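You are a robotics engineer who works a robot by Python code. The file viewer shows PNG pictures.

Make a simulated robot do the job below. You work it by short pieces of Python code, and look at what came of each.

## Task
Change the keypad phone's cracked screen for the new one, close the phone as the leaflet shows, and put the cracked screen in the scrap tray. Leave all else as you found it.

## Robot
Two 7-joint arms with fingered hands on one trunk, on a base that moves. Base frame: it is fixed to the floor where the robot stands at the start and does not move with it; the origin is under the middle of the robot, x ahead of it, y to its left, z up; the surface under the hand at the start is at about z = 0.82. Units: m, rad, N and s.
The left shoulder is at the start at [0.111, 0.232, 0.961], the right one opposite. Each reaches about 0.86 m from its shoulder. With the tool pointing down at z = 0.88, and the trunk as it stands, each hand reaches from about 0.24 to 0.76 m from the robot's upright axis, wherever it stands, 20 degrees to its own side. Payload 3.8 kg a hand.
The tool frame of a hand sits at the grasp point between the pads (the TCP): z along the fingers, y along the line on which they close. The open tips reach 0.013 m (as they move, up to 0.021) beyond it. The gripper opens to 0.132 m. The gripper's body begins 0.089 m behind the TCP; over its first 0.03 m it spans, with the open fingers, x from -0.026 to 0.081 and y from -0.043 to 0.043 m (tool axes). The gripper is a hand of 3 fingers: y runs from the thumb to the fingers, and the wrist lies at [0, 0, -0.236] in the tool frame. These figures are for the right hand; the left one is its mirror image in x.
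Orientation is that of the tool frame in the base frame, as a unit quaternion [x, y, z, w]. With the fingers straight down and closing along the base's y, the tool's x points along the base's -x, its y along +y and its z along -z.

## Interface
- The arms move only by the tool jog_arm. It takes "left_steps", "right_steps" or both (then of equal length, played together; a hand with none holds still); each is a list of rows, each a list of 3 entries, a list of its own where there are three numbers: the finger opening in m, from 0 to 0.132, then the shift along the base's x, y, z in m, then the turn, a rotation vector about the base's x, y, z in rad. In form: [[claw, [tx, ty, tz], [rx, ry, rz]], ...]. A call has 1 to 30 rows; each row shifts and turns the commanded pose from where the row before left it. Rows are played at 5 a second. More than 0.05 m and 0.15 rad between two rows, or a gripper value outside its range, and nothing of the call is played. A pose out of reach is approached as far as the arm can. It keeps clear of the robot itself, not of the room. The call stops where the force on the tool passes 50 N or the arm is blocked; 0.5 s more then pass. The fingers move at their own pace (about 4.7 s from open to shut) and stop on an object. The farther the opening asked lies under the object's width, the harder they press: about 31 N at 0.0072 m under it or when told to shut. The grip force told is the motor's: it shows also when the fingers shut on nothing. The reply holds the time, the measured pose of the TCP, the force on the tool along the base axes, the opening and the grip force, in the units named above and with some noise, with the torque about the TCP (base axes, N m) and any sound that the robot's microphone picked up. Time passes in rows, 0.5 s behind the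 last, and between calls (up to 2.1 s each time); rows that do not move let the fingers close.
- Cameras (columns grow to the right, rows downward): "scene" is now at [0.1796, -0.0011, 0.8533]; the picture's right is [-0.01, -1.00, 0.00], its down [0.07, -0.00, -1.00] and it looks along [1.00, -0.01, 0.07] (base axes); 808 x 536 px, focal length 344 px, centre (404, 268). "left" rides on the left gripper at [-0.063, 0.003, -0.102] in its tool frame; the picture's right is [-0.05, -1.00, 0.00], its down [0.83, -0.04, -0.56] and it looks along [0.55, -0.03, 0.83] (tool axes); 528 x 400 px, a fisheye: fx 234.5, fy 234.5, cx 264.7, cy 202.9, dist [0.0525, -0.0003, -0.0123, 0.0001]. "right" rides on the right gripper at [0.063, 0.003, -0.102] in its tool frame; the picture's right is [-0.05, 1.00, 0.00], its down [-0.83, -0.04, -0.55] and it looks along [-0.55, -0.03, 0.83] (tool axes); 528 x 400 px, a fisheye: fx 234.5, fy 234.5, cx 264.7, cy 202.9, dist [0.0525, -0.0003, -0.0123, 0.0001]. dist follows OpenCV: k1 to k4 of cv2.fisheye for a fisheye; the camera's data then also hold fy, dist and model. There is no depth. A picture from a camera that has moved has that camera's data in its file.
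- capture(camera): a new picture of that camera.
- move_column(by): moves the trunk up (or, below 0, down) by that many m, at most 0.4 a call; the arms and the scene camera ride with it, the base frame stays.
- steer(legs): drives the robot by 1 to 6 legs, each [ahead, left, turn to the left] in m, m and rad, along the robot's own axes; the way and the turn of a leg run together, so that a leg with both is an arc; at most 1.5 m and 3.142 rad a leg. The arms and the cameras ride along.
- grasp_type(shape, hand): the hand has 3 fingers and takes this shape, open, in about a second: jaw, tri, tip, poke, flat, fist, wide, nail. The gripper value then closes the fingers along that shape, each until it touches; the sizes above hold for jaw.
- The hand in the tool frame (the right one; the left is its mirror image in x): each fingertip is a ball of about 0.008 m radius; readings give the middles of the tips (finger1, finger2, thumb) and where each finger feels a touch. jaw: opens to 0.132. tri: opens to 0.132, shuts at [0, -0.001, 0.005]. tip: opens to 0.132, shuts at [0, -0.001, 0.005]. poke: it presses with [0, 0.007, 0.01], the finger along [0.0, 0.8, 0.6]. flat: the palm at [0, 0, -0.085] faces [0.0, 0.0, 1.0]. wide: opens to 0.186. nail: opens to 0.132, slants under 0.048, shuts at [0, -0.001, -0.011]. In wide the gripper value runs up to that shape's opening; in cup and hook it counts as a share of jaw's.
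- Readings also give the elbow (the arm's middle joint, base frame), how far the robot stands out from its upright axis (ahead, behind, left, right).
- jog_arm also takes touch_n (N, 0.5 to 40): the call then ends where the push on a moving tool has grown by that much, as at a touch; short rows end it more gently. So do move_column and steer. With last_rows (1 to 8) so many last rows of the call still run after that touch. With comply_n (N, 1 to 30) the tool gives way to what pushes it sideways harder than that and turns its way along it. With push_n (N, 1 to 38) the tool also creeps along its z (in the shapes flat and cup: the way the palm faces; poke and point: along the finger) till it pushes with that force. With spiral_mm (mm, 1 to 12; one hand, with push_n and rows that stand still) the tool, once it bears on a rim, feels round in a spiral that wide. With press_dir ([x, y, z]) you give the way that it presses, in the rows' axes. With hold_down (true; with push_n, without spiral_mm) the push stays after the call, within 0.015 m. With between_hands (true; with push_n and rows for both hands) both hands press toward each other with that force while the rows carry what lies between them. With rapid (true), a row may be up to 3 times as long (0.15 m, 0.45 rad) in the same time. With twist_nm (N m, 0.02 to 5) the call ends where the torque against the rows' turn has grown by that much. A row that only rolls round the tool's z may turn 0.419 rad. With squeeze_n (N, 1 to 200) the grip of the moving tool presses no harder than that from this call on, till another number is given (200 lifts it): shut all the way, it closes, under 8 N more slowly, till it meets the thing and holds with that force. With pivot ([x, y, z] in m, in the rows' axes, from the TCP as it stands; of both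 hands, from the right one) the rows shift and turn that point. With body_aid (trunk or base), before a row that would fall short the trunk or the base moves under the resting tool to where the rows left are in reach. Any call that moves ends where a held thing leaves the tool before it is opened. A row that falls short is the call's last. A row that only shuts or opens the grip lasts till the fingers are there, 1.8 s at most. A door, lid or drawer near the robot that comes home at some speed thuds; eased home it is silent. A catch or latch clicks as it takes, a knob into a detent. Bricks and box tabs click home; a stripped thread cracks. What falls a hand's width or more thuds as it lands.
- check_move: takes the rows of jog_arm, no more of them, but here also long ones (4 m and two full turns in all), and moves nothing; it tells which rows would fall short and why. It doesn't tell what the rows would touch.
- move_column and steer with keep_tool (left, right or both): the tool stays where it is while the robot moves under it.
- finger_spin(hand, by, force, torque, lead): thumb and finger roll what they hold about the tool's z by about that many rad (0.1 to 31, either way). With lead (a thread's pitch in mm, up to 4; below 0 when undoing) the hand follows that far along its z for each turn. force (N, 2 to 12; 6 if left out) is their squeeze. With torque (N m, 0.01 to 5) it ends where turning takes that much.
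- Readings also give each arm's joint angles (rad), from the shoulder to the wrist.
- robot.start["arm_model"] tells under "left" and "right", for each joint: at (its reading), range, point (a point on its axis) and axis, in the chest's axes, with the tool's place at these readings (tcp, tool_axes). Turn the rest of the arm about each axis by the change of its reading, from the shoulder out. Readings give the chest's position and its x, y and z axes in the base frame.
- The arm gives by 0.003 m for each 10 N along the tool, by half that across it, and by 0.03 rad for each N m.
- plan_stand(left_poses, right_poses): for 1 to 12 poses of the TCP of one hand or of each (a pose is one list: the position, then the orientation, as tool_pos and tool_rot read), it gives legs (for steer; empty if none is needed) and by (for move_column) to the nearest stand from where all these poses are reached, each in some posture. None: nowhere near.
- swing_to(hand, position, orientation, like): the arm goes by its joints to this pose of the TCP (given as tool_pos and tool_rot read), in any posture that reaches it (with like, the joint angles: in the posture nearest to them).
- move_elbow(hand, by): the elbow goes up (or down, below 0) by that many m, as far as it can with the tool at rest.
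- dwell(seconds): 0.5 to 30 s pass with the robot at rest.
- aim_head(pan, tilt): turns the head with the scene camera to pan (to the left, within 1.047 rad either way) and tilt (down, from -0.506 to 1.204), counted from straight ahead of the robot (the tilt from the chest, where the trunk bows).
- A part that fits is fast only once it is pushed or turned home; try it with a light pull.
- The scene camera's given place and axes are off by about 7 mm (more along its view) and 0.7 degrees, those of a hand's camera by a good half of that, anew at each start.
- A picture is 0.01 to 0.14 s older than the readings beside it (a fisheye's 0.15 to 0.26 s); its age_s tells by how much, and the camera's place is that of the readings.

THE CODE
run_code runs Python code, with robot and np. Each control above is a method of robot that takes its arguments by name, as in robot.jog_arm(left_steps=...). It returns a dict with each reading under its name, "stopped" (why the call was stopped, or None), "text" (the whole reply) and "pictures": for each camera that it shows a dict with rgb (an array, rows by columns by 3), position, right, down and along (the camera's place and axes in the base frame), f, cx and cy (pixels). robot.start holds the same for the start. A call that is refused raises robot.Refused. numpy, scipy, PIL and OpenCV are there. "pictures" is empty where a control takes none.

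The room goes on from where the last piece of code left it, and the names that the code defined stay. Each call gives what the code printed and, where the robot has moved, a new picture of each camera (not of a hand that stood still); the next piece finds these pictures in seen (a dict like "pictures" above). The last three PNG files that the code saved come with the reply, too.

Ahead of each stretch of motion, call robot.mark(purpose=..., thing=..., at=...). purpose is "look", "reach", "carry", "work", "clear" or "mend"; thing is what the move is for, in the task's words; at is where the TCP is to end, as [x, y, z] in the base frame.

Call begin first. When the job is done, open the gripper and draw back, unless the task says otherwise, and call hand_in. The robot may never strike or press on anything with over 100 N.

Request:
begin()

```text
The code runs in /workdir/runs/start0.
time_s: 0.0
left_tool_pos: [0.5757, 0.2555, 0.99]
left_tool_rot: [0.0, 1.0, 0.0, -0.001]
left_wrist_force: [-0.1, -0.6, 0.4]
left_torque: [0.03, 0.02, -0.01]
left_finger_gap: 0.1319
left_gripper_force: 0.1
left_shape: jaw
left_fingertips: [[-0.0128, 0.0742, 0.0046], [0.0117, 0.0746, 0.0045], [0.0001, -0.0749, 0.0043]]
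left_joint angles: [2.534, 1.21, -1.311, 1.265, -1.278, 2.011, -0.88]
left_elbow: [0.353, 0.4019, 1.0939]
right_tool_pos: [0.4878, -0.2251, 1.069]
right_tool_rot: [0.0, 1.0, 0.0, 0.001]
right_wrist_force: [0.4, -0.6, -0.7]
right_torque: [-0.01, 0.01, -0.03]
right_finger_gap: 0.1319
right_gripper_force: 0.0
right_shape: jaw
right_fingertips: [[0.0112, 0.0734, 0.0045], [-0.0121, 0.074, 0.0055], [0.0004, -0.0748, 0.0044]]
right_joint angles: [2.958, 1.258, -1.648, 1.421, -0.965, 2.011, 2.421]
right_elbow: [0.2956, -0.4056, 1.1614]
trunk travel left (down, up): [-0.244, 0.237]
robot x, y, heading: [-0.0009, -0.0015, 0.0]
stands out: [0.662, 0.299, 0.471, 0.478]
chest position: [0.0642, 0.0017, 0.9495]
chest axes: [[0.8128, 0.0, -0.5826], [0.0, 1.0, 0.0], [0.5826, 0.0, 0.8128]]
head pan, tilt: [-0.01, -0.07]
at 0 s; pictures: scene, right, left
```

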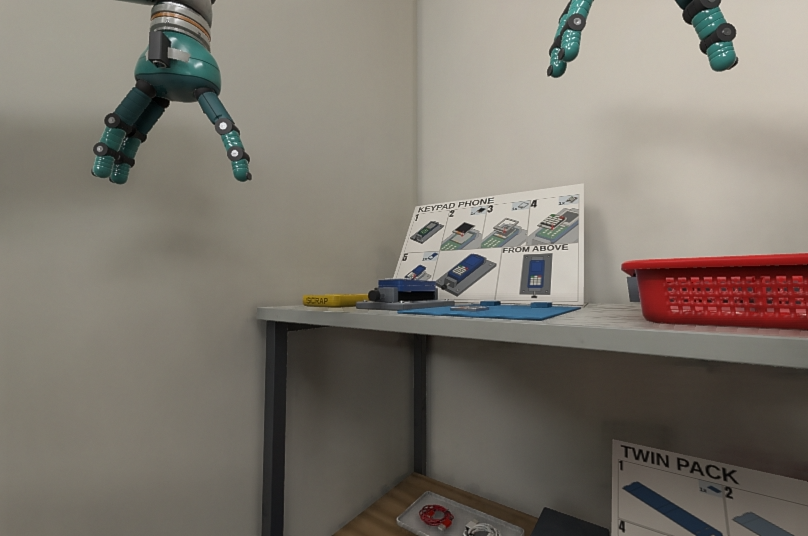

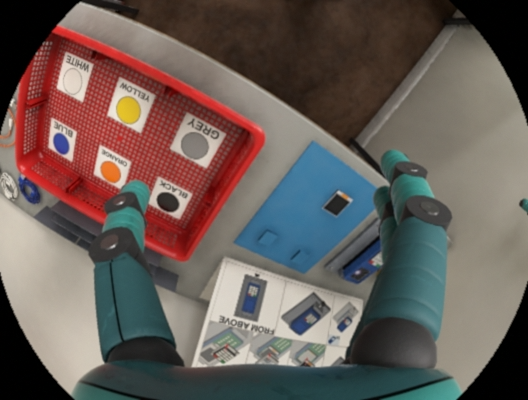

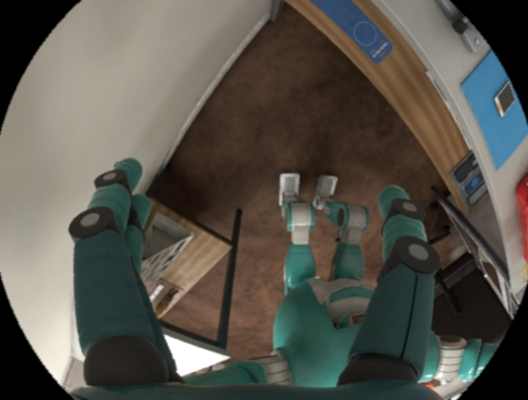

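```python
import numpy as np, cv2
from PIL import Image
print(robot.start.keys())
print(robot.start['text'])
print(robot.start['arm_model'])
for c,p in robot.start['pictures'].items():
    print(c,{k:v for k,v in p.items() if k!='rgb'})
def crop(p,box,s,name):
    im=Image.fromarray(p['rgb'] if isinstance(p,dict) else p).crop(box)
    im=im.resize((int(im.width*s),int(im.height*s)),Image.LANCZOS); im.save(name)
P=robot.start['pictures']
crop(P['scene'],(290,170,620,340),4,'a.png')
crop(P['right'],(180,120,460,380),4,'b.png')
```

```text
dict_keys(['stopped', 'text', 'time_s', 'left_tool_pos', 'left_tool_rot', 'left_wrist_force', 'left_torque', 'left_finger_gap', 'left_gripper_force', 'left_shape', 'left_fingertips', 'left_joint angles', 'left_elbow', 'right_tool_pos', 'right_tool_rot', 'right_wrist_force', 'right_torque', 'right_finger_gap', 'right_gripper_force', 'right_shape', 'right_fingertips', 'right_joint angles', 'right_elbow', 'trunk travel left (down, up)', 'robot x, y, heading', 'stands out', 'chest position', 'chest axes', 'head pan, tilt', 'pictures', 'arm_model'])
time_s: 0.0
left_tool_pos: [0.5757, 0.2555, 0.99]
left_tool_rot: [0.0, 1.0, 0.0, -0.001]
left_wrist_force: [-0.1, -0.6, 0.4]
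left_torque: [0.03, 0.02, -0.01]
left_finger_gap: 0.1319
left_gripper_force: 0.1
left_shape: jaw
left_fingertips: [[-0.0128, 0.0742, 0.0046], [0.0117, 0.0746, 0.0045], [0.0001, -0.0749, 0.0043]]
left_joint angles: [2.534, 1.21, -1.311, 1.265, -1.278, 2.011, -0.88]
left_elbow: [0.353, 0.4019, 1.0939]
right_tool_pos: [0.4878, -0.2251, 1.069]
right_tool_rot: [0.0, 1.0, 0.0, 0.001]
right_wrist_force: [0.4, -0.6, -0.7]
right_torque: [-0.01, 0.01, -0.03]
right_finger_gap: 0.1319
right_gripper_force: 0.0
right_shape: jaw
right_fingertips: [[0.0112, 0.0734, 0.0045], [-0.0121, 0.074, 0.0055], [0.0004, -0.0748, 0.0044]]
right_joint angles: [2.958, 1.258, -1.648, 1.421, -0.965, 2.011, 2.421]
right_elbow: [0.2956, -0.4056, 1.1614]
trunk travel left (down, up): [-0.244, 0.237]
robot x, y, heading: [-0.0009, -0.0015, 0.0]
stands out: [0.662, 0.299, 0.471, 0.478]
chest position: [0.0642, 0.0017, 0.9495]
chest axes: [[0.8128, 0.0, -0.5826], [0.0, 1.0, 0.0], [0.5826, 0.0, 0.8128]]
head pan, tilt: [-0.01, -0.07]
{'left': {'at': [2.53457, 1.20899, -1.31092, 1.26554, -1.27776, 2.00992, -0.87877], 'range': [[-1.15192, 2.96706], [-0.40143, 2.56563], [-2.56563, 2.56563], [0.03491, 2.51327], [-2.86234, 2.86234], [-2.00713, 2.00713], [-3.00197, 3.00197]], 'point': [[0.02, 0.1739, 0.0], [0.0316, 0.2319, 0.0355], [0.0655, 0.2904, 0.1047], [0.1513, 0.4033, 0.2828], [0.1896, 0.3724, 0.3695], [0.2541, 0.2556, 0.5217], [0.2861, 0.2556, 0.477]], 'axis': [[0.0, -0.9553, -0.2955], [-0.8213, -0.1686, 0.545], [-0.3506, -0.6045, -0.7153], [0.9094, -0.0372, -0.4143], [-0.3188, 0.5773, -0.7517], [0.5184, 0.7702, 0.3716], [-0.5826, 0.0001, 0.8127]], 'slides': [False, False, False, False, False, False, False], 'tcp': [0.3918, 0.2556, 0.3296], 'tool_axes': [[-0.8127, -0.0003, -0.5826], [-0.0002, 1.0, -0.0002], [0.5826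, -0.0001, -0.8127]]}, 'right': {'at': [2.95798, 1.25838, -1.64707, 1.42105, -0.96447, 2.00992, 2.42077], 'range': [[-1.15192, 2.96706], [-0.40143, 2.56563], [-2.56563, 2.56563], [0.03491, 2.51327], [-2.86234, 2.86234], [-2.00713, 2.00713], [-3.00197, 3.00197]], 'point': [[0.02, -0.1739, 0.0], [0.0237, -0.231, 0.0386], [0.0339, -0.2904, 0.1143], [0.0642, -0.4061, 0.3079], [0.0889, -0.3627, 0.3943], [0.1369, -0.2251, 0.5347], [0.1689, -0.2251, 0.49]], 'axis': [[0.0, -0.9553, 0.2955], [0.9832, -0.054, -0.1745], [0.105, -0.6147, 0.7817], [-0.9689, 0.1138, 0.2196], [0.2371, 0.68, 0.6938], [-0.61, 0.66, -0.4384], [0.5835, -0.0001, -0.8121]], 'slides': [False, False, False, False, False, False, False], 'tcp': [0.2748, -0.2252, 0.3428], 'tool_axes': [[-0.8121, 0.0001, -0.5835], [0.0002, 1.0, -0.0001], [0.5835, -0.0001, -0.8121]]}}
scene {'position': array([ 0.1796, -0.0011,  0.8533]), 'right': array([-0.0111, -0.9999,  0.    ]), 'down': array([ 6.970e-02, -8.000e-04, -9.976e-01]), 'along': array([ 0.9975, -0.011 ,  0.0697]), 'f': 343.9, 'cx': 404.0, 'cy': 268.0, 'age_s': 0.043}
right {'position': array([ 0.4251, -0.2224,  1.1703]), 'right': array([5.300e-02, 9.985e-01, 8.000e-04]), 'down': array([ 0.8297, -0.0445,  0.5565]), 'along': array([ 0.5558, -0.0288, -0.8308]), 'f': 234.5, 'cx': 264.7, 'cy': 202.9, 'fy': 234.5, 'dist': array([ 0.0525, -0.0003, -0.0123,  0.0001]), 'model': 'fisheye', 'age_s': 0.239}
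left {'position': array([0.6379, 0.2597, 1.0908]), 'right': array([ 0.0515, -0.9986,  0.001 ]), 'down': array([-0.8309, -0.0424,  0.5547]), 'along': array([-0.554 , -0.0294, -0.832 ]), 'f': 234.5, 'cx': 264.7, 'cy': 202.9, 'fy': 234.5, 'dist': array([ 0.0525, -0.0003, -0.0123,  0.0001]), 'model': 'fisheye', 'age_s': 0.18}
at 0 s; pictures: a.png, b.png
```

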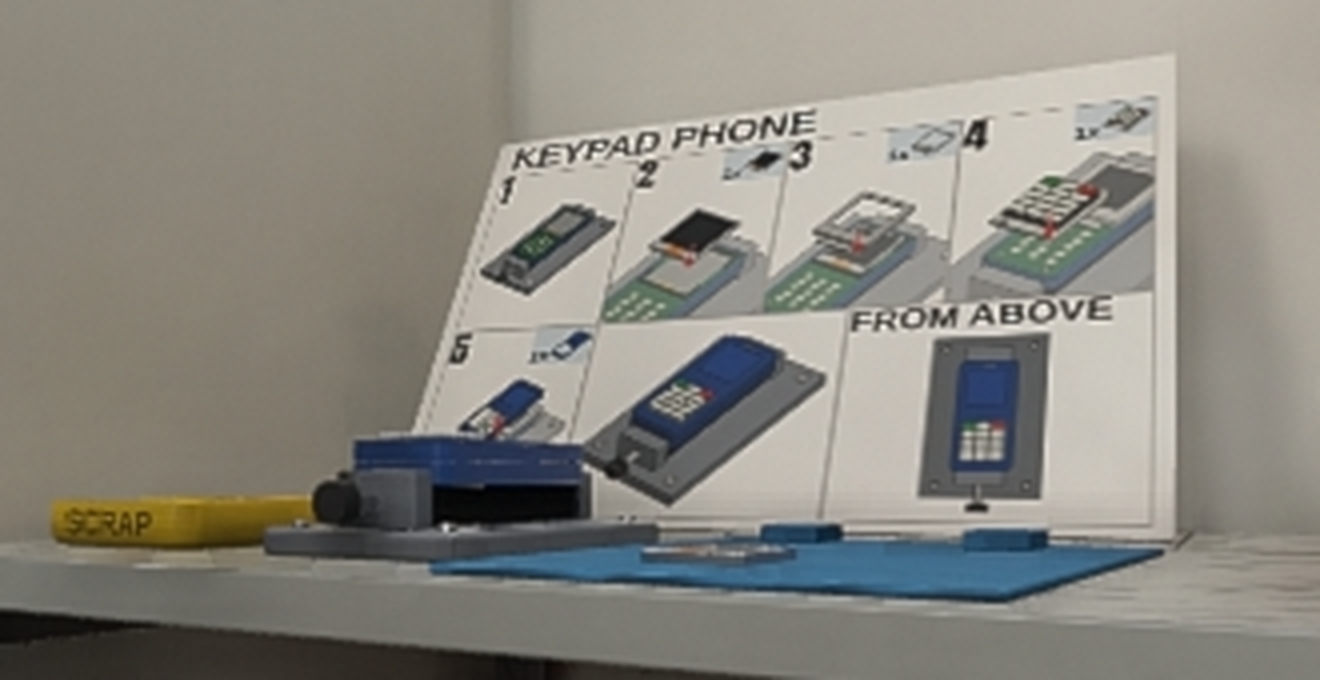

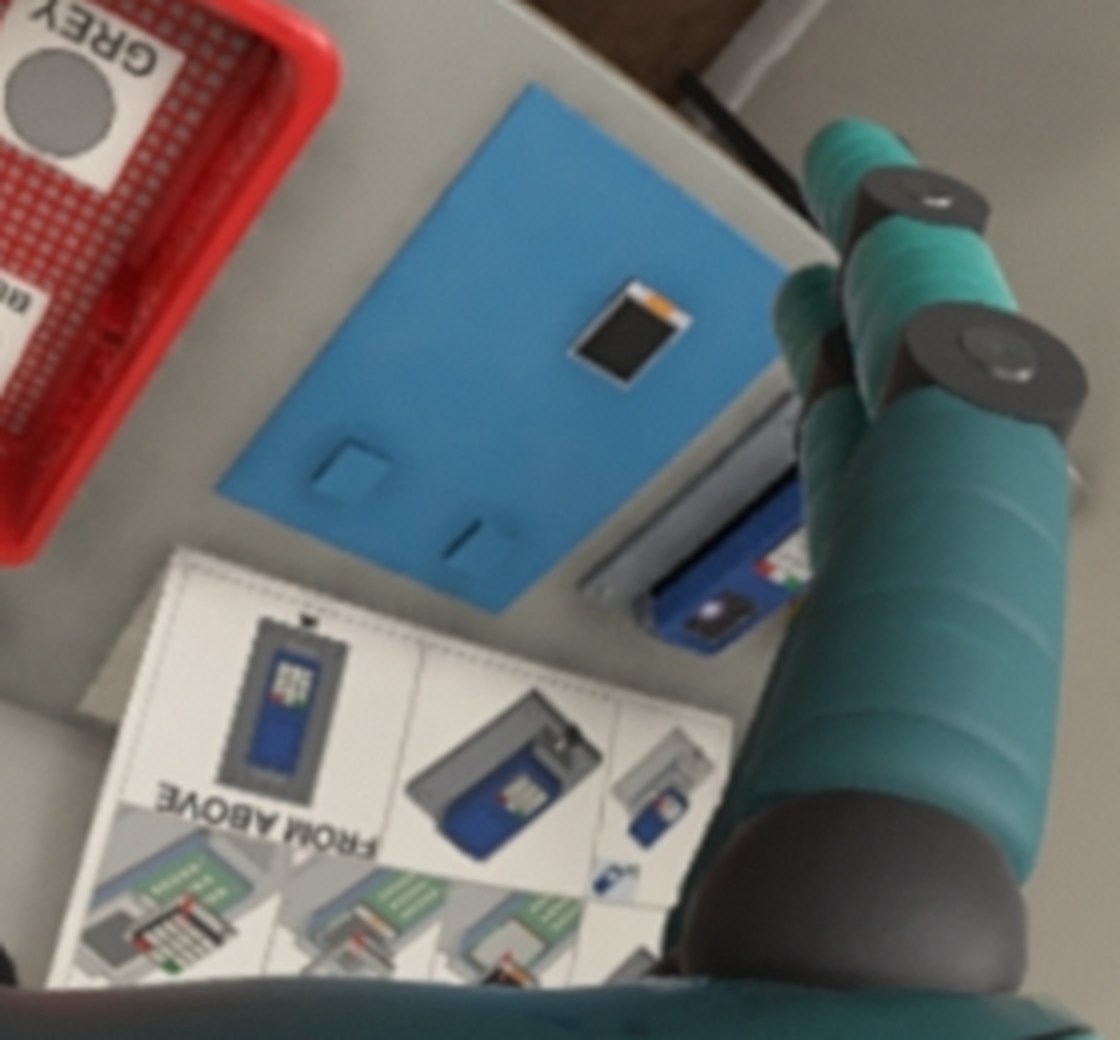

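```python
from scipy.spatial.transform import Rotation as Rot
def ray(p,u,v):
    if p.get('model')=='fisheye':
        x=(u-p['cx'])/p['f']; y=(v-p['cy'])/p['fy']; td=np.hypot(x,y); k=p['dist']; t=td
        for _ in range(20):
            t=t-(t*(1+k[0]*t**2+k[1]*t**4+k[2]*t**6+k[3]*t**8)-td)/(1+3*k[0]*t**2+5*k[1]*t**4+7*k[2]*t**6+9*k[3]*t**8)
        s=np.sin(t)/max(td,1e-9); d=np.array([x*s,y*s,np.cos(t)])
    else:
        d=np.array([(u-p['cx'])/p['f'],(v-p['cy'])/p['f'],1.]); d/=np.linalg.norm(d)
    return d[0]*np.array(p['right'])+d[1]*np.array(p['down'])+d[2]*np.array(p['along'])
def hit(p,u,v,z):
    d=ray(p,u,v); o=np.array(p['position']); return o+d*(z-o[2])/d[2]
def proj(p,X):
    X=np.asarray(X,float); d=X-np.array(p['position'])
    x=d@np.array(p['right']); y=d@np.array(p['down']); z=d@np.array(p['along'])
    if p.get('model')=='fisheye':
        r=np.hypot(x,y); t=np.arctan2(r,z); k=p['dist']; td=t*(1+k[0]*t**2+k[1]*t**4+k[2]*t**6+k[3]*t**8)
        s=td/np.maximum(r,1e-9); return np.stack([p['cx']+p['f']*x*s,p['cy']+p['fy']*y*s],-1)
    return np.stack([p['cx']+p['f']*x/z,p['cy']+p['f']*y/z],-1)
def tri(obs):
    A=np.zeros((3,3));b=np.zeros(3)
    for p,u,v in obs:
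        d=ray(p,u,v);M=np.eye(3)-np.outer(d,d);A+=M;b+=M@np.array(p['position'])
    X=np.linalg.solve(A,b)
    return X,[np.round(proj(p,X)-[u,v],1) for p,u,v in obs]
np.set_printoptions(precision=4,suppress=True,linewidth=150)
R0=P['right'];S0=P['scene']
def rb(u,v): return (180+u/4-.5,120+v/4-.5)
def sa(u,v): return (290+u/4-.5,170+v/4-.5)
for n,a,b in [('mat near right',(535,83),(1005,597)),('mat far right',(217,488),(1165,548)),('screen',(630,333),(718,548)),('pad1',(352,472),(1005,533)),('pad2',(483,550),(801,527)),('leaf R',(178,550),(1175,540))]:
    print(n,tri([(R0,*rb(*a)),(S0,*sa(*b))]),hit(R0,*rb(*a),0.822))
print(hit(R0,*rb(497,613),0.822),hit(R0,*rb(580,585),0.83),hit(R0,*rb(705,655),0.86))
for uv in [(150,30),(250,82),(320,125),(380,178)]: print(hit(R0,*uv,0.82))
```

```text
mat near right (array([ 0.5447, -0.1516,  0.8246]), [array([1. , 0.5]), array([1.6, 0.5])]) [ 0.5447 -0.1527  0.822 ]
mat far right (array([ 0.7437, -0.2993,  0.8292]), [array([0.8, 0.4]), array([1.2, 0.2])]) [ 0.7493 -0.3025  0.822 ]
screen (array([ 0.6605, -0.1008,  0.8314]), [array([2.1, 0.8]), array([2.7, 1.3])]) [ 0.6649 -0.1019  0.822 ]
pad1 (array([ 0.7316, -0.23  ,  0.8351]), [array([1.5, 0.7]), array([2.1, 0.6])]) [ 0.7415 -0.2333  0.822 ]
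pad2 (array([ 0.7912, -0.1636,  0.8354]), [array([1.6, 0.7]), array([2. , 0.9])]) [ 0.8034 -0.1649  0.822 ]
leaf R (array([ 0.7863, -0.3262,  0.831 ]), [array([0.7, 0.4]), array([1. , 0.2])]) [ 0.7948 -0.3303  0.822 ]
[ 0.8586 -0.154   0.822 ] [ 0.8288 -0.1097  0.83  ] [ 0.8656 -0.0362  0.86  ]
[ 0.3546 -0.382   0.82  ]
[ 0.4524 -0.2444  0.82  ]
[ 0.5207 -0.1425  0.82  ]
[ 0.6167 -0.0244  0.82  ]
at 0 s; pictures: none, as the robot has not moved
```

```python
L0=P['left']
for uv in [(272,22),(230,68),(190,125),(160,175)]: print('wall base',hit(L0,*uv,0))
for uv in [(240,210),(283,5),(165,200)]: print('other',hit(L0,*uv,0))
for uv in [(450,25),(400,90),(358,140)]: print('wall base R',hit(R0,*uv,0))
# bench left corner along scene ray meeting front edge
e0=np.array([0.4524,-0.2444]);ed=np.array([0.262,0.358]);ed/=np.linalg.norm(ed);nn=np.array([ed[1],-ed[0]])
for n,uv in [('corner',(257,307)),('scrap',(304,300)),('scrap2',(337,300)),('holder',(357,305)),('holder2',(398,305))]:
    d=ray(S0,*uv)[:2];o=S0['position'][:2]
    t=((e0-o)@nn)/(d@nn);print(n,o+t*d,(o+t*d)@ed,(o+t*d)@nn)
for n,X in [('screen',[.66,-.1]),('phone top',[.8656,-.0362]),('matNR',[.5447,-.1516]),('matFR',[.7437,-.2993]),('matFL',[.8586,-.154]),('pad1',[.7316,-.23]),('pad2',[.7912,-.1636]),('leafR',[.7863,-.3262])]:
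    print(n,'ahead',np.dot(X,nn),'left',np.dot(X,ed))
crop(L0,(0,0,528,400),2.5,'a.png')
```

```text
wall base [0.8187 0.2375 0.    ]
wall base [0.6096 0.4086 0.    ]
wall base [0.3433 0.6034 0.    ]
wall base [0.0661 0.8041 0.    ]
other [-0.1444  0.3598  0.    ]
other [0.8985 0.1963 0.    ]
other [-0.0977  0.8035  0.    ]
wall base R [0.1267 0.7784 0.    ]
wall base R [0.5415 0.4753 0.    ]
wall base R [0.8272 0.261  0.    ]
corner [0.8252 0.265 ] 0.7011514811726384 0.5094149563370998
scrap [0.7454 0.156 ] 0.5661528156647261 0.5094149563370998
scrap2 [0.7    0.0939] 0.4892089656577467 0.5094149563370998
holder [0.6758 0.0608] 0.4481525348192551 0.5094149563370999
holder2 [0.6326 0.0018] 0.3749998695667908 0.5094149563370999
screen ahead 0.5916635887082815 left 0.3090860685906719
phone top ahead 0.7198991427723747 left 0.4819948383910352
matNR ahead 0.5290930453218055 left 0.19935194855355157
matFR ahead 0.7769105550156307 left 0.19768704941220774
matFL ahead 0.783820810644799 left 0.38279876802326573
pad1 ahead 0.726218816794405 left 0.24646458190525958
pad2 ahead 0.7351000821841894 left 0.33524657965861165
leafR ahead 0.8271744596909221 left 0.2011381197959032
at 0 s; pictures: a.png
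```

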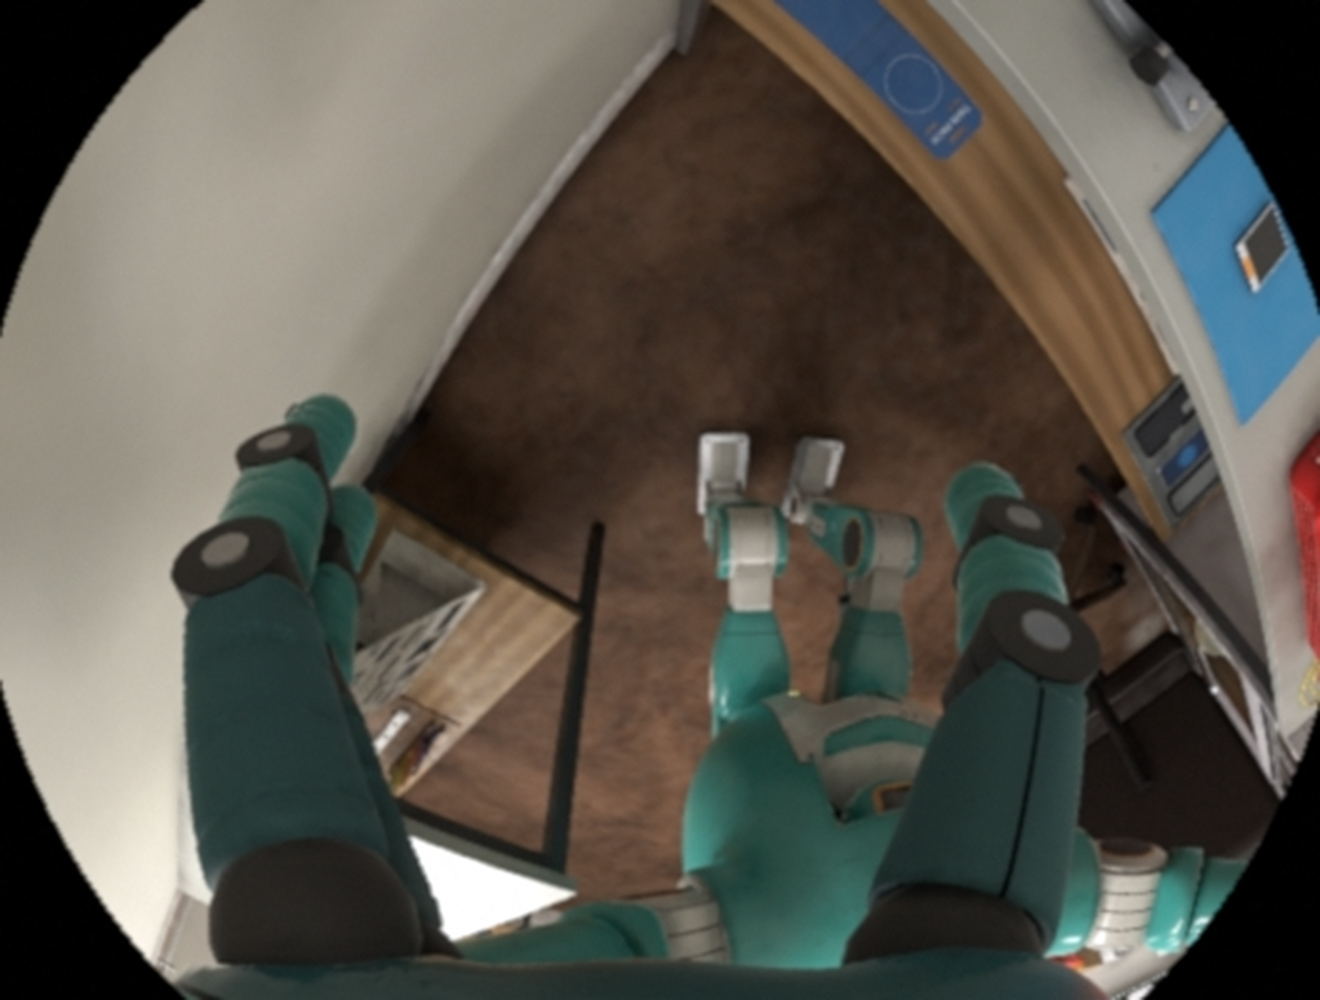

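```python
def avg(cam,n=6):
    ps=[robot.capture(camera=cam) for _ in range(n)]
    ps=[q['pictures'][cam] if 'pictures' in q else q for q in ps]
    p=dict(ps[-1]); p['rgb']=np.clip(np.mean([q['rgb'].astype(float) for q in ps],0)+.5,0,255).astype(np.uint8)
    for k in ['position','right','down','along']: p[k]=np.mean([q[k] for q in ps],0)
    return p
q=robot.capture(camera='scene');print(q.keys(),q.get('text'))
S0a=avg('scene')
crop(S0a,(295,260,465,325),8,'a.png')
def show(r,h='left'):
    print('stopped:',r['stopped'])
    for k in r:
        if k.startswith(h) or k in('time_s','robot x, y, heading','chest position','stands out') or 'sound' in k or 'heard' in k: print(' ',k,r[k])
robot.mark(purpose='reach',thing='keypad phone',at=[0.5757,0.2555,1.19])
r=robot.move_column(by=0.2)
print(r['text'])
```

```text
dict_keys(['stopped', 'text', 'taken', 'pictures']) taken
time_s: 3.6
left_tool_pos: [0.5754, 0.255, 1.1888]
left_tool_rot: [0.0, 1.0, -0.001, 0.0]
left_wrist_force: [0.5, -0.5, 0.1]
left_torque: [-0.02, -0.02, -0.03]
left_finger_gap: 0.1319
left_gripper_force: 0.0
left_shape: jaw
left_fingertips: [[-0.0128, 0.0742, 0.0046], [0.0117, 0.0746, 0.0045], [0.0001, -0.0749, 0.0043]]
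left_joint angles: [2.143, 0.972, -1.239, 0.941, -1.389, 2.0, -1.07]
left_elbow: [0.3253, 0.3586, 1.298]
right_tool_pos: [0.488, -0.2244, 1.2676]
right_tool_rot: [0.0, 1.0, -0.001, -0.001]
right_wrist_force: [-0.6, 0.0, -0.9]
right_torque: [0.02, 0.03, 0.02]
right_finger_gap: 0.1319
right_gripper_force: 0.1
right_shape: jaw
right_fingertips: [[0.0112, 0.0734, 0.0045], [-0.0121, 0.074, 0.0055], [0.0004, -0.0748, 0.0044]]
right_joint angles: [2.459, 1.096, -1.511, 1.19, -1.052, 2.012, 2.276]
right_elbow: [0.2696, -0.3787, 1.3628]
trunk travel left (down, up): [-0.444, 0.037]
robot x, y, heading: [-0.0009, -0.0015, 0.0]
stands out: [0.662, 0.28, 0.424, 0.448]
chest position: [0.0124, -0.0009, 1.1483]
chest axes: [[0.959, 0.0, -0.2834], [0.0, 1.0, 0.0], [0.2834, 0.0, 0.959]]
head pan, tilt: [-0.01, 0.0]
at 4 s; pictures: scene, right, left, a.png
```

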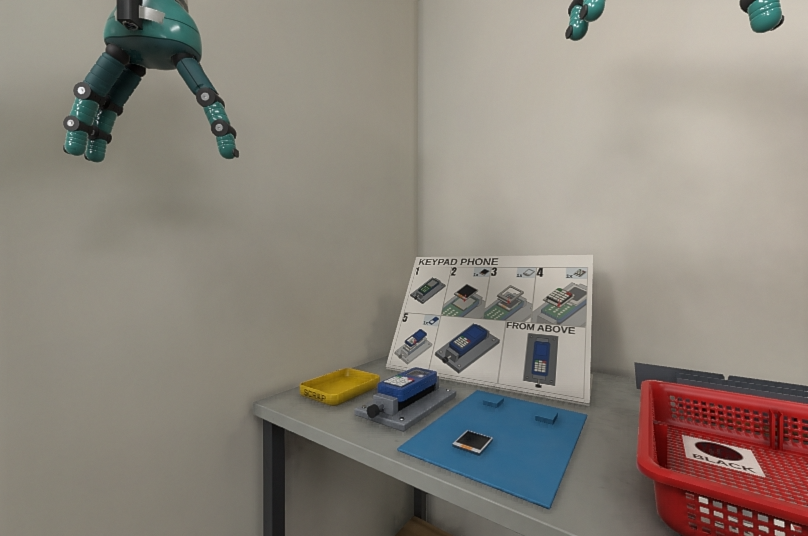

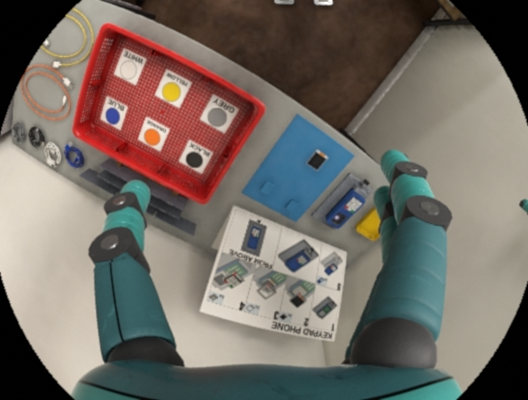

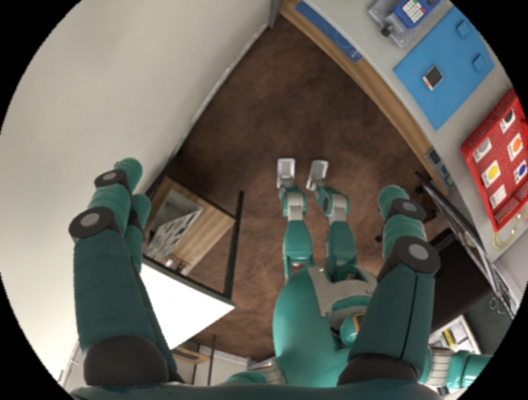

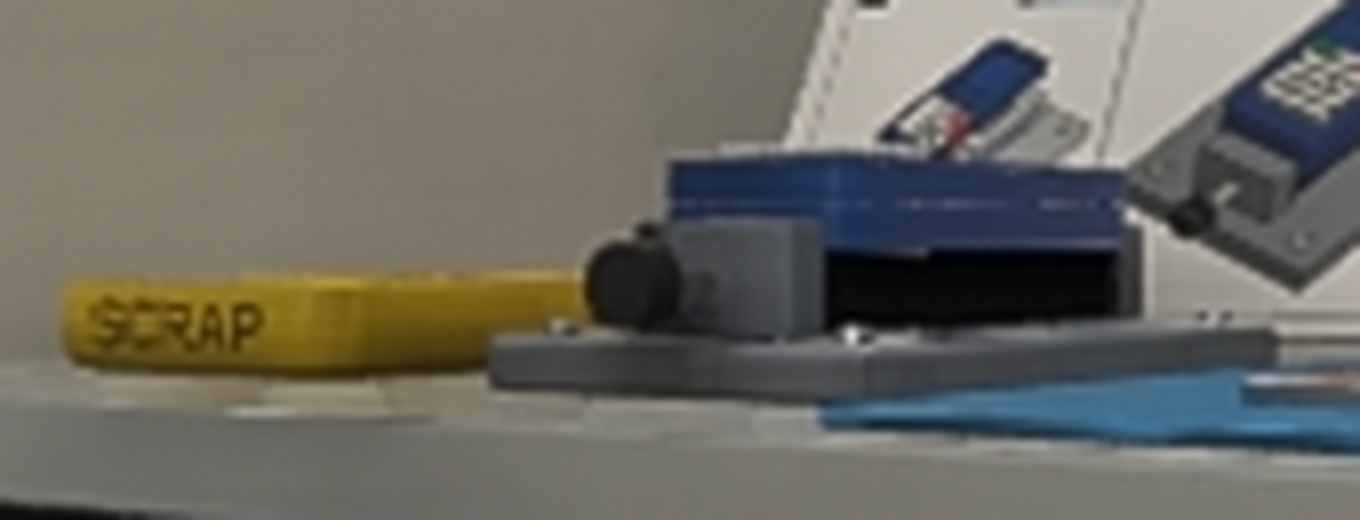

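```python
S1=avg('scene');R1=avg('right');L1=avg('left');rd1=r
print({k:v for k,v in S1.items() if k!='rgb'})
crop(S1,(290,350,610,520),4,'a.png')
crop(S1,(380,245,600,410),6,'b.png')
def al(X): return np.array([X[:2]@nn,X[:2]@ed,X[2]])
for n,uv,z in [('matNL',(398,449),.823),('matNR',(549,508),.823),('matFR',(587,415),.823),('matFL',(475,390),.823),('scr',(473,441),.826),('phone',(408,378),.862),('tray',(340,383),.835),('bench corner',(254,404),.82),('pad1',(546,415),.83),('pad2',(492,400),.83)]:
    X=hit(S1,*uv,z);print(n,X,al(X))
```

```text
{'position': array([ 0.2036, -0.0011,  1.0637]), 'right': array([-0.0111, -0.9999,  0.    ]), 'down': array([ 0.0005,  0.    , -1.    ]), 'along': array([ 0.9999, -0.0111,  0.0005]), 'f': 343.9, 'cx': 404.0, 'cy': 268.0, 'age_s': 0.033}
matNL [0.6615 0.0018 0.823 ] [0.5328 0.3921 0.823 ]
matNR [ 0.5472 -0.1504  0.823 ] [0.5304 0.2018 0.823 ]
matFR [ 0.7641 -0.3073  0.823 ] [0.7981 0.2033 0.823 ]
matFL [ 0.8816 -0.1489  0.823 ] [0.7993 0.4005 0.823 ]
scr [ 0.6756 -0.1012  0.826 ] [0.605  0.3173 0.826 ]
phone [ 0.8351 -0.0155  0.862 ] [0.6831 0.4807 0.862 ]
tray [0.89   0.1188 0.835 ] [0.6481 0.6214 0.835 ]
bench corner [0.8237 0.2612 0.82  ] [0.5104 0.6972 0.82  ]
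pad1 [ 0.7485 -0.2332  0.83  ] [0.7417 0.2539 0.83  ]
pad2 [ 0.8116 -0.1639  0.83  ] [0.7517 0.3471 0.83  ]
at 4 s; pictures: a.png, b.png
```

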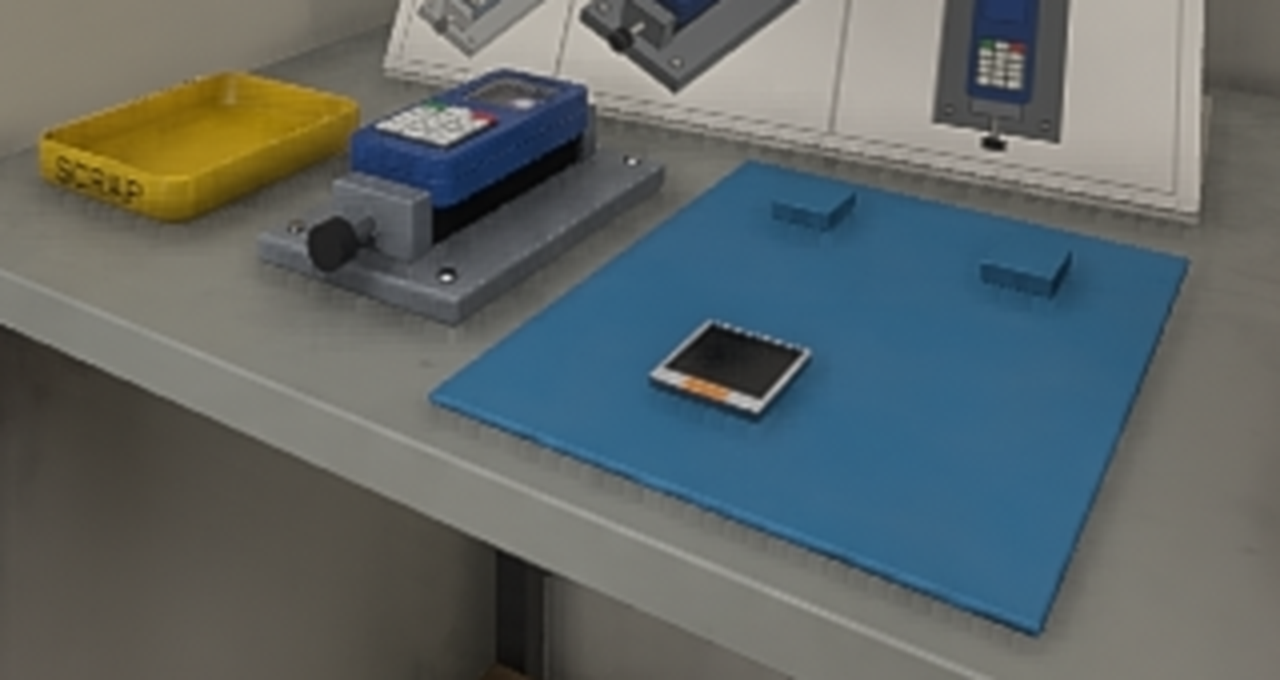

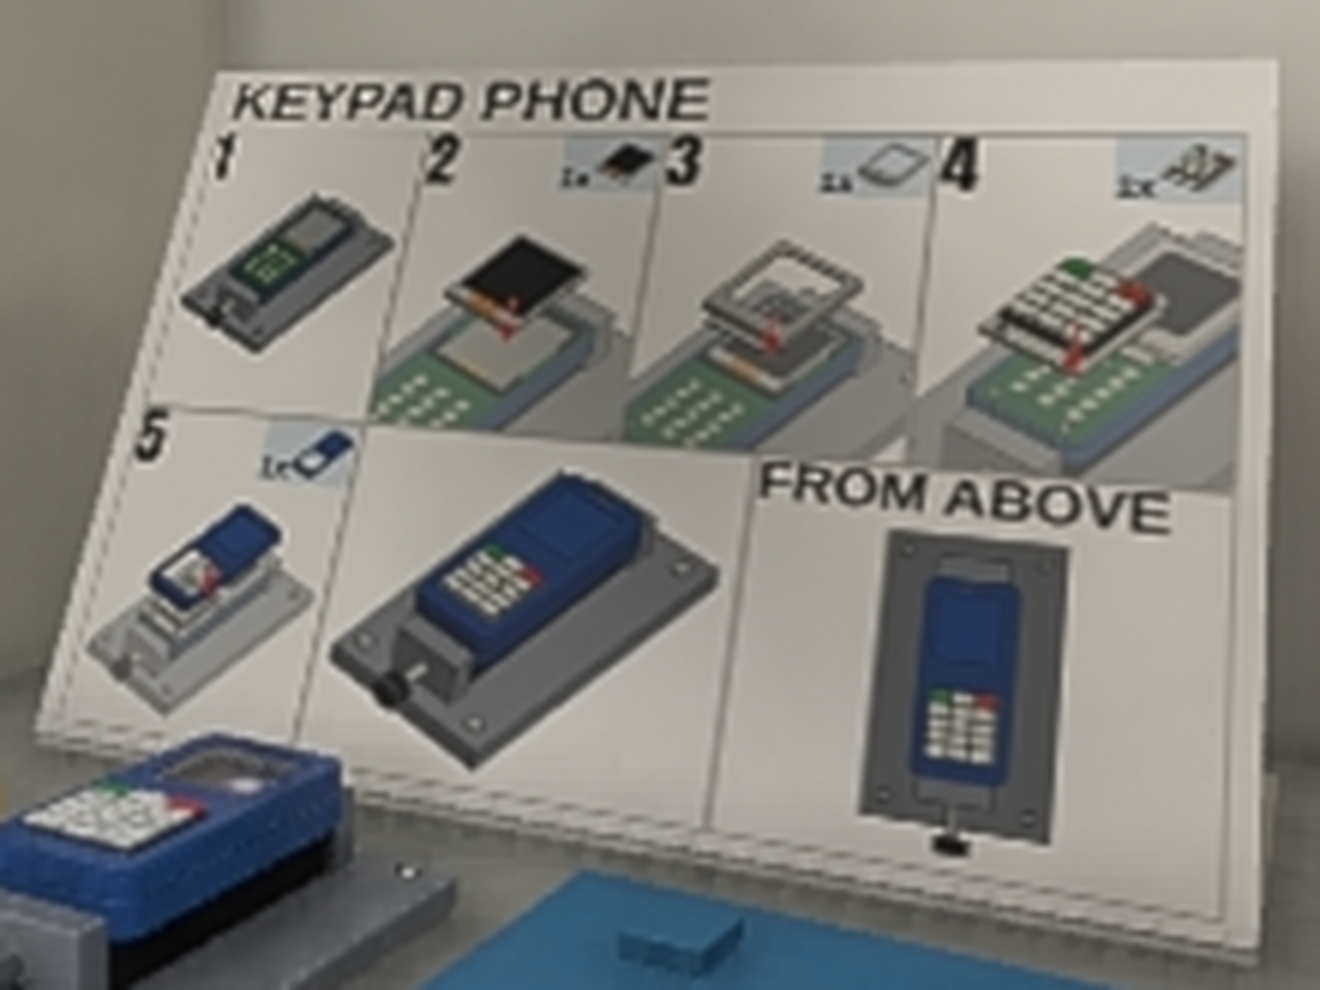

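```python
from scipy.optimize import least_squares
AM=robot.start['arm_model']
def fk(h,q):
    m=AM[h];Rm=np.eye(3);t=np.zeros(3);pts=[]
    for i in range(7):
        p=np.array(m['point'][i]);a=np.array(m['axis'][i]);a=a/np.linalg.norm(a)
        pts.append(Rm@p+t)
        Ri=Rot.from_rotvec(a*(q[i]-m['at'][i])).as_matrix()
        t=t+Rm@(p-Ri@p);Rm=Rm@Ri
    return Rm@np.array(m['tcp'])+t,Rm@np.array(m['tool_axes']).T,np.array(pts)
C=np.array(rd1['chest axes']).T;c0=np.array(rd1['chest position'])
t,Rm,pts=fk('left',rd1['left_joint angles']);print(C@t+c0,C@Rm,(C@pts.T).T+c0)
D0=np.diag([-1.,1,-1])
def ik(h,X,Rt,q0,q2=None):
    lo,hi=np.array(AM[h]['range']).T
    def f(q):
        t,Rm,pts=fk(h,q)
        e=np.r_[(C@t+c0-X)*10,Rot.from_matrix(C@Rm@Rt.T).as_rotvec()*3]
        return np.r_[e,0.05*(q[1]-q2)]
    s=least_squares(f,np.clip(q0,lo+.01,hi-.01),bounds=(lo,hi));t,Rm,pts=fk(h,s.x)
    return s.x,np.abs(s.fun[:6]).max(),C@pts[3]+c0
for ar,lr in [(0.2,0.17),(0.22,0.13)]:
  print('stand',ar,lr)
  for n,X in [('phone',[.68,.48,.86]),('tray',[.64,.61,.85]),('scr',[.6,.32,.83]),('pad',[.74,.25,.83]),('hover',[.68,.48,.98])]:
    for q2 in [0.3,0.7,1.1]:
        q,e,el=ik('left',np.array(X)-[ar,lr,0],D0,rd1['left_joint angles'],q2);print(n,q.round(2),round(e,4),'elbow',(el+[ar,lr,0]).round(3))
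```

```text
[0.5753 0.254  1.1889] [[-0.9999  0.0012  0.002 ]
 [ 0.0012  1.     -0.0031]
 [-0.002  -0.003  -0.9999]] [[0.0316 0.173  1.1426]
 [0.0565 0.2327 1.1666]
 [0.1337 0.2781 1.2032]
 [0.3258 0.358  1.2957]
 [0.4136 0.343  1.3404]
 [0.5748 0.2548 1.4252]
 [0.5749 0.2546 1.3703]]
stand 0.2 0.17
phone [ 0.86  0.87 -0.25  1.77 -2.1   2.01 -0.96] 0.0004 elbow [0.439 0.617 0.984]
phone [ 0.86  0.87 -0.25  1.77 -2.1   2.01 -0.96] 0.0001 elbow [0.439 0.617 0.984]
phone [ 0.98  1.1  -0.55  1.77 -1.86  1.76 -0.85] 0.0 elbow [0.44  0.652 1.048]
tray [ 0.59  0.96  0.08  1.73 -2.14  2.01 -1.3 ] 0.0005 elbow [0.367 0.659 0.975]
tray [ 0.59  0.96  0.08  1.73 -2.14  2.01 -1.3 ] 0.0002 elbow [0.367 0.659 0.975]
tray [ 0.59  1.1  -0.05  1.73 -2.    1.88 -1.23] 0.0 elbow [0.36  0.682 1.009]
scr [ 0.93  0.69 -0.59  2.06 -2.11  2.01 -0.43] 0.0002 elbow [0.463 0.561 0.954]
scr [ 0.94  0.7  -0.6   2.06 -2.1   2.   -0.42] 0.0 elbow [0.463 0.562 0.956]
scr [ 1.67  1.07 -1.57  2.08 -1.69  1.24 -0.18] 0.0 elbow [0.522 0.591 1.166]
pad [ 2.29  0.39 -2.57  1.37 -0.43  0.7  -0.98] 0.0001 elbow [0.557 0.357 1.278]
pad [ 1.76  0.7  -1.57  1.38 -1.5   1.27 -0.52] 0.0 elbow [0.572 0.482 1.153]
pad [ 1.76  0.7  -1.57  1.38 -1.5   1.27 -0.52] 0.0003 elbow [0.572 0.482 1.153]
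hover [ 1.17  1.14 -0.44  1.77 -1.71  2.01 -0.8 ] 0.0004 elbow [0.464 0.647 1.094]
hover [ 1.17  1.14 -0.44  1.77 -1.71  2.01 -0.8 ] 0.0002 elbow [0.464 0.647 1.094]
hover [ 1.17  1.14 -0.44  1.77 -1.71  2.01 -0.8 ] 0.0 elbow [0.464 0.647 1.094]
stand 0.22 0.13
phone [ 0.76  0.93 -0.15  1.81 -2.08  2.01 -1.03] 0.0005 elbow [0.43  0.599 0.983]
phone [ 0.76  0.93 -0.15  1.81 -2.08  2.01 -1.03] 0.0002 elbow [0.43  0.599 0.983]
phone [ 0.81  1.1  -0.34  1.81 -1.92  1.84 -0.95] 0.0 elbow [0.428 0.626 1.027]
tray [ 0.5   0.98  0.19  1.72 -2.15  2.01 -1.41] 0.0006 elbow [0.363 0.629 0.975]
tray [ 0.5   0.98  0.19  1.72 -2.15  2.01 -1.41] 0.0002 elbow [0.363 0.629 0.975]
tray [ 0.48  1.1   0.1   1.71 -2.02  1.9  -1.34] 0.0 elbow [0.355 0.648 1.003]
scr [ 0.82  0.79 -0.51  2.16 -2.08  2.01 -0.47] 0.0003 elbow [0.453 0.555 0.954]
scr [ 0.82  0.79 -0.51  2.16 -2.08  2.01 -0.47] 0.0 elbow [0.453 0.555 0.954]
scr [ 1.16  1.1  -0.99  2.18 -1.85  1.59 -0.29] 0.0 elbow [0.488 0.597 1.069]
pad [ 2.31  0.51 -2.57  1.53 -0.56  0.62 -0.93] 0.0001 elbow [0.574 0.353 1.293]
pad [ 2.14  0.7  -2.22  1.54 -1.05  0.83 -0.64] 0.0 elbow [0.582 0.418 1.257]
pad [ 1.73  0.84 -1.57  1.55 -1.53  1.25 -0.5 ] 0.0002 elbow [0.578 0.484 1.158]
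hover [ 1.05  1.22 -0.32  1.81 -1.68  2.01 -0.87] 0.0005 elbow [0.453 0.631 1.094]
hover [ 1.05  1.22 -0.32  1.81 -1.68  2.01 -0.87] 0.0003 elbow [0.453 0.631 1.094]
hover [ 1.05  1.22 -0.32  1.81 -1.68  2.01 -0.87] 0.0001 elbow [0.453 0.631 1.094]
at 4 s; pictures: none, as the robot has not moved
```

```python
th=-0.21;d=np.array([0.25,-0.107])
v=Rot.from_rotvec([0,0,-th/2]).apply([*d,0])[:2]/(np.sin(th/2)/(th/2))
robot.mark(purpose='reach',thing='keypad phone',at=[0.865,0.022,1.19])
r=robot.steer(legs=[[float(v[0]),float(v[1]),th]])
print(r['stopped'])
r=robot.aim_head(pan=0.25,tilt=0.45)
print(r['text'])
```

```text
None
time_s: 7.4
left_tool_pos: [0.8668, 0.0262, 1.1903]
left_tool_rot: [0.103, 0.995, -0.002, 0.001]
left_wrist_force: [0.0, 0.2, 0.9]
left_torque: [0.03, 0.06, 0.03]
left_finger_gap: 0.1319
left_gripper_force: 0.0
left_shape: jaw
left_fingertips: [[-0.0128, 0.0742, 0.0046], [0.0117, 0.0746, 0.0045], [0.0001, -0.0749, 0.0043]]
left_joint angles: [2.145, 0.972, -1.239, 0.941, -1.389, 2.002, -1.07]
left_elbow: [0.6431, 0.1813, 1.2954]
right_tool_pos: [0.6835, -0.4257, 1.2689]
right_tool_rot: [0.103, 0.995, 0.0, 0.0]
right_wrist_force: [-0.5, -0.7, 0.3]
right_torque: [0.04, 0.02, 0.0]
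right_finger_gap: 0.1319
right_gripper_force: 0.0
right_shape: jaw
right_fingertips: [[0.0112, 0.0734, 0.0045], [-0.0121, 0.074, 0.0055], [0.0004, -0.0748, 0.0044]]
right_joint angles: [2.461, 1.098, -1.511, 1.19, -1.052, 2.014, 2.278]
right_elbow: [0.4411, -0.5286, 1.3649]
trunk travel left (down, up): [-0.444, 0.038]
robot x, y, heading: [0.254, -0.1053, -0.205]
stands out: [0.662, 0.28, 0.424, 0.448]
chest position: [0.264, -0.1077, 1.1489]
chest axes: [[0.9386, -0.1969, -0.2834], [0.2053, 0.9787, 0.0], [0.2774, -0.0582, 0.959]]
head pan, tilt: [0.248, 0.449]
at 7 s; pictures: scene, right, left
```

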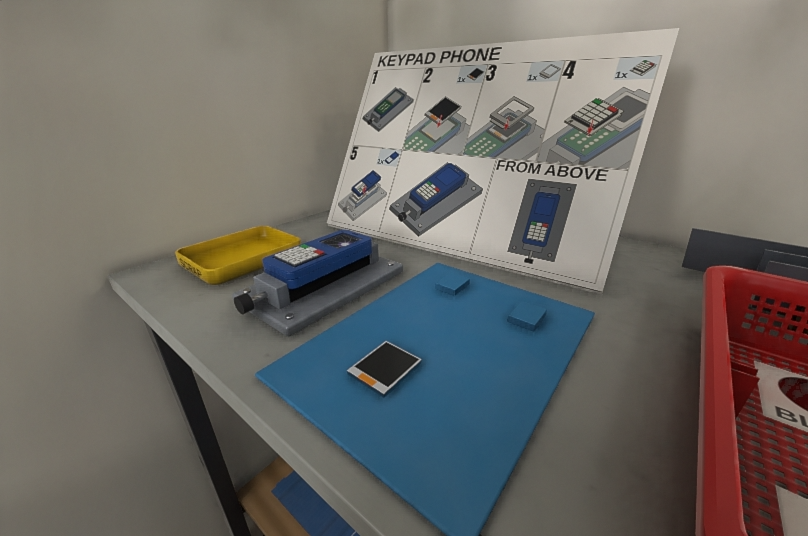

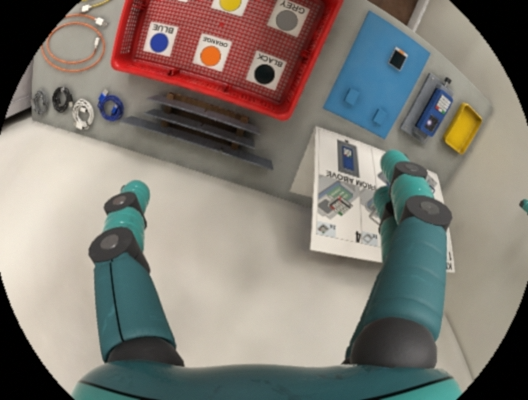

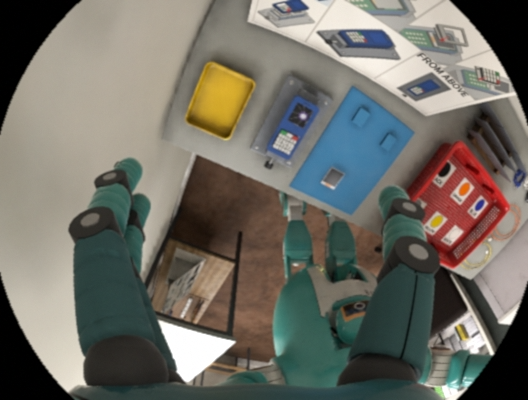

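```python
S2=avg('scene',10);L2=avg('left');R2=avg('right');rd2=r
print({k:v for k,v in S2.items() if k!='rgb'})
src=np.float32([[375,53],[679,29],[602,291],[327,223]]);dst=np.float32([[0,0],[1500,0],[1500,1060],[0,1060]])
Image.fromarray(cv2.warpPerspective(S2['rgb'],cv2.getPerspectiveTransform(src,dst),(1500,1060),flags=cv2.INTER_LANCZOS4)).save('a.png')
crop(S2,(225,215,415,345),7,'b.png')
crop(S2,(330,260,570,410),5.5,'c.png')
```

```text
{'position': array([ 0.454 , -0.1223,  1.0185]), 'right': array([ 0.0417, -0.9991,  0.    ]), 'down': array([-0.4337, -0.0181, -0.9009]), 'along': array([ 0.9001,  0.0375, -0.434 ]), 'f': 343.9, 'cx': 404.0, 'cy': 268.0, 'age_s': 0.041}
at 7 s; pictures: a.png, b.png, c.png
```

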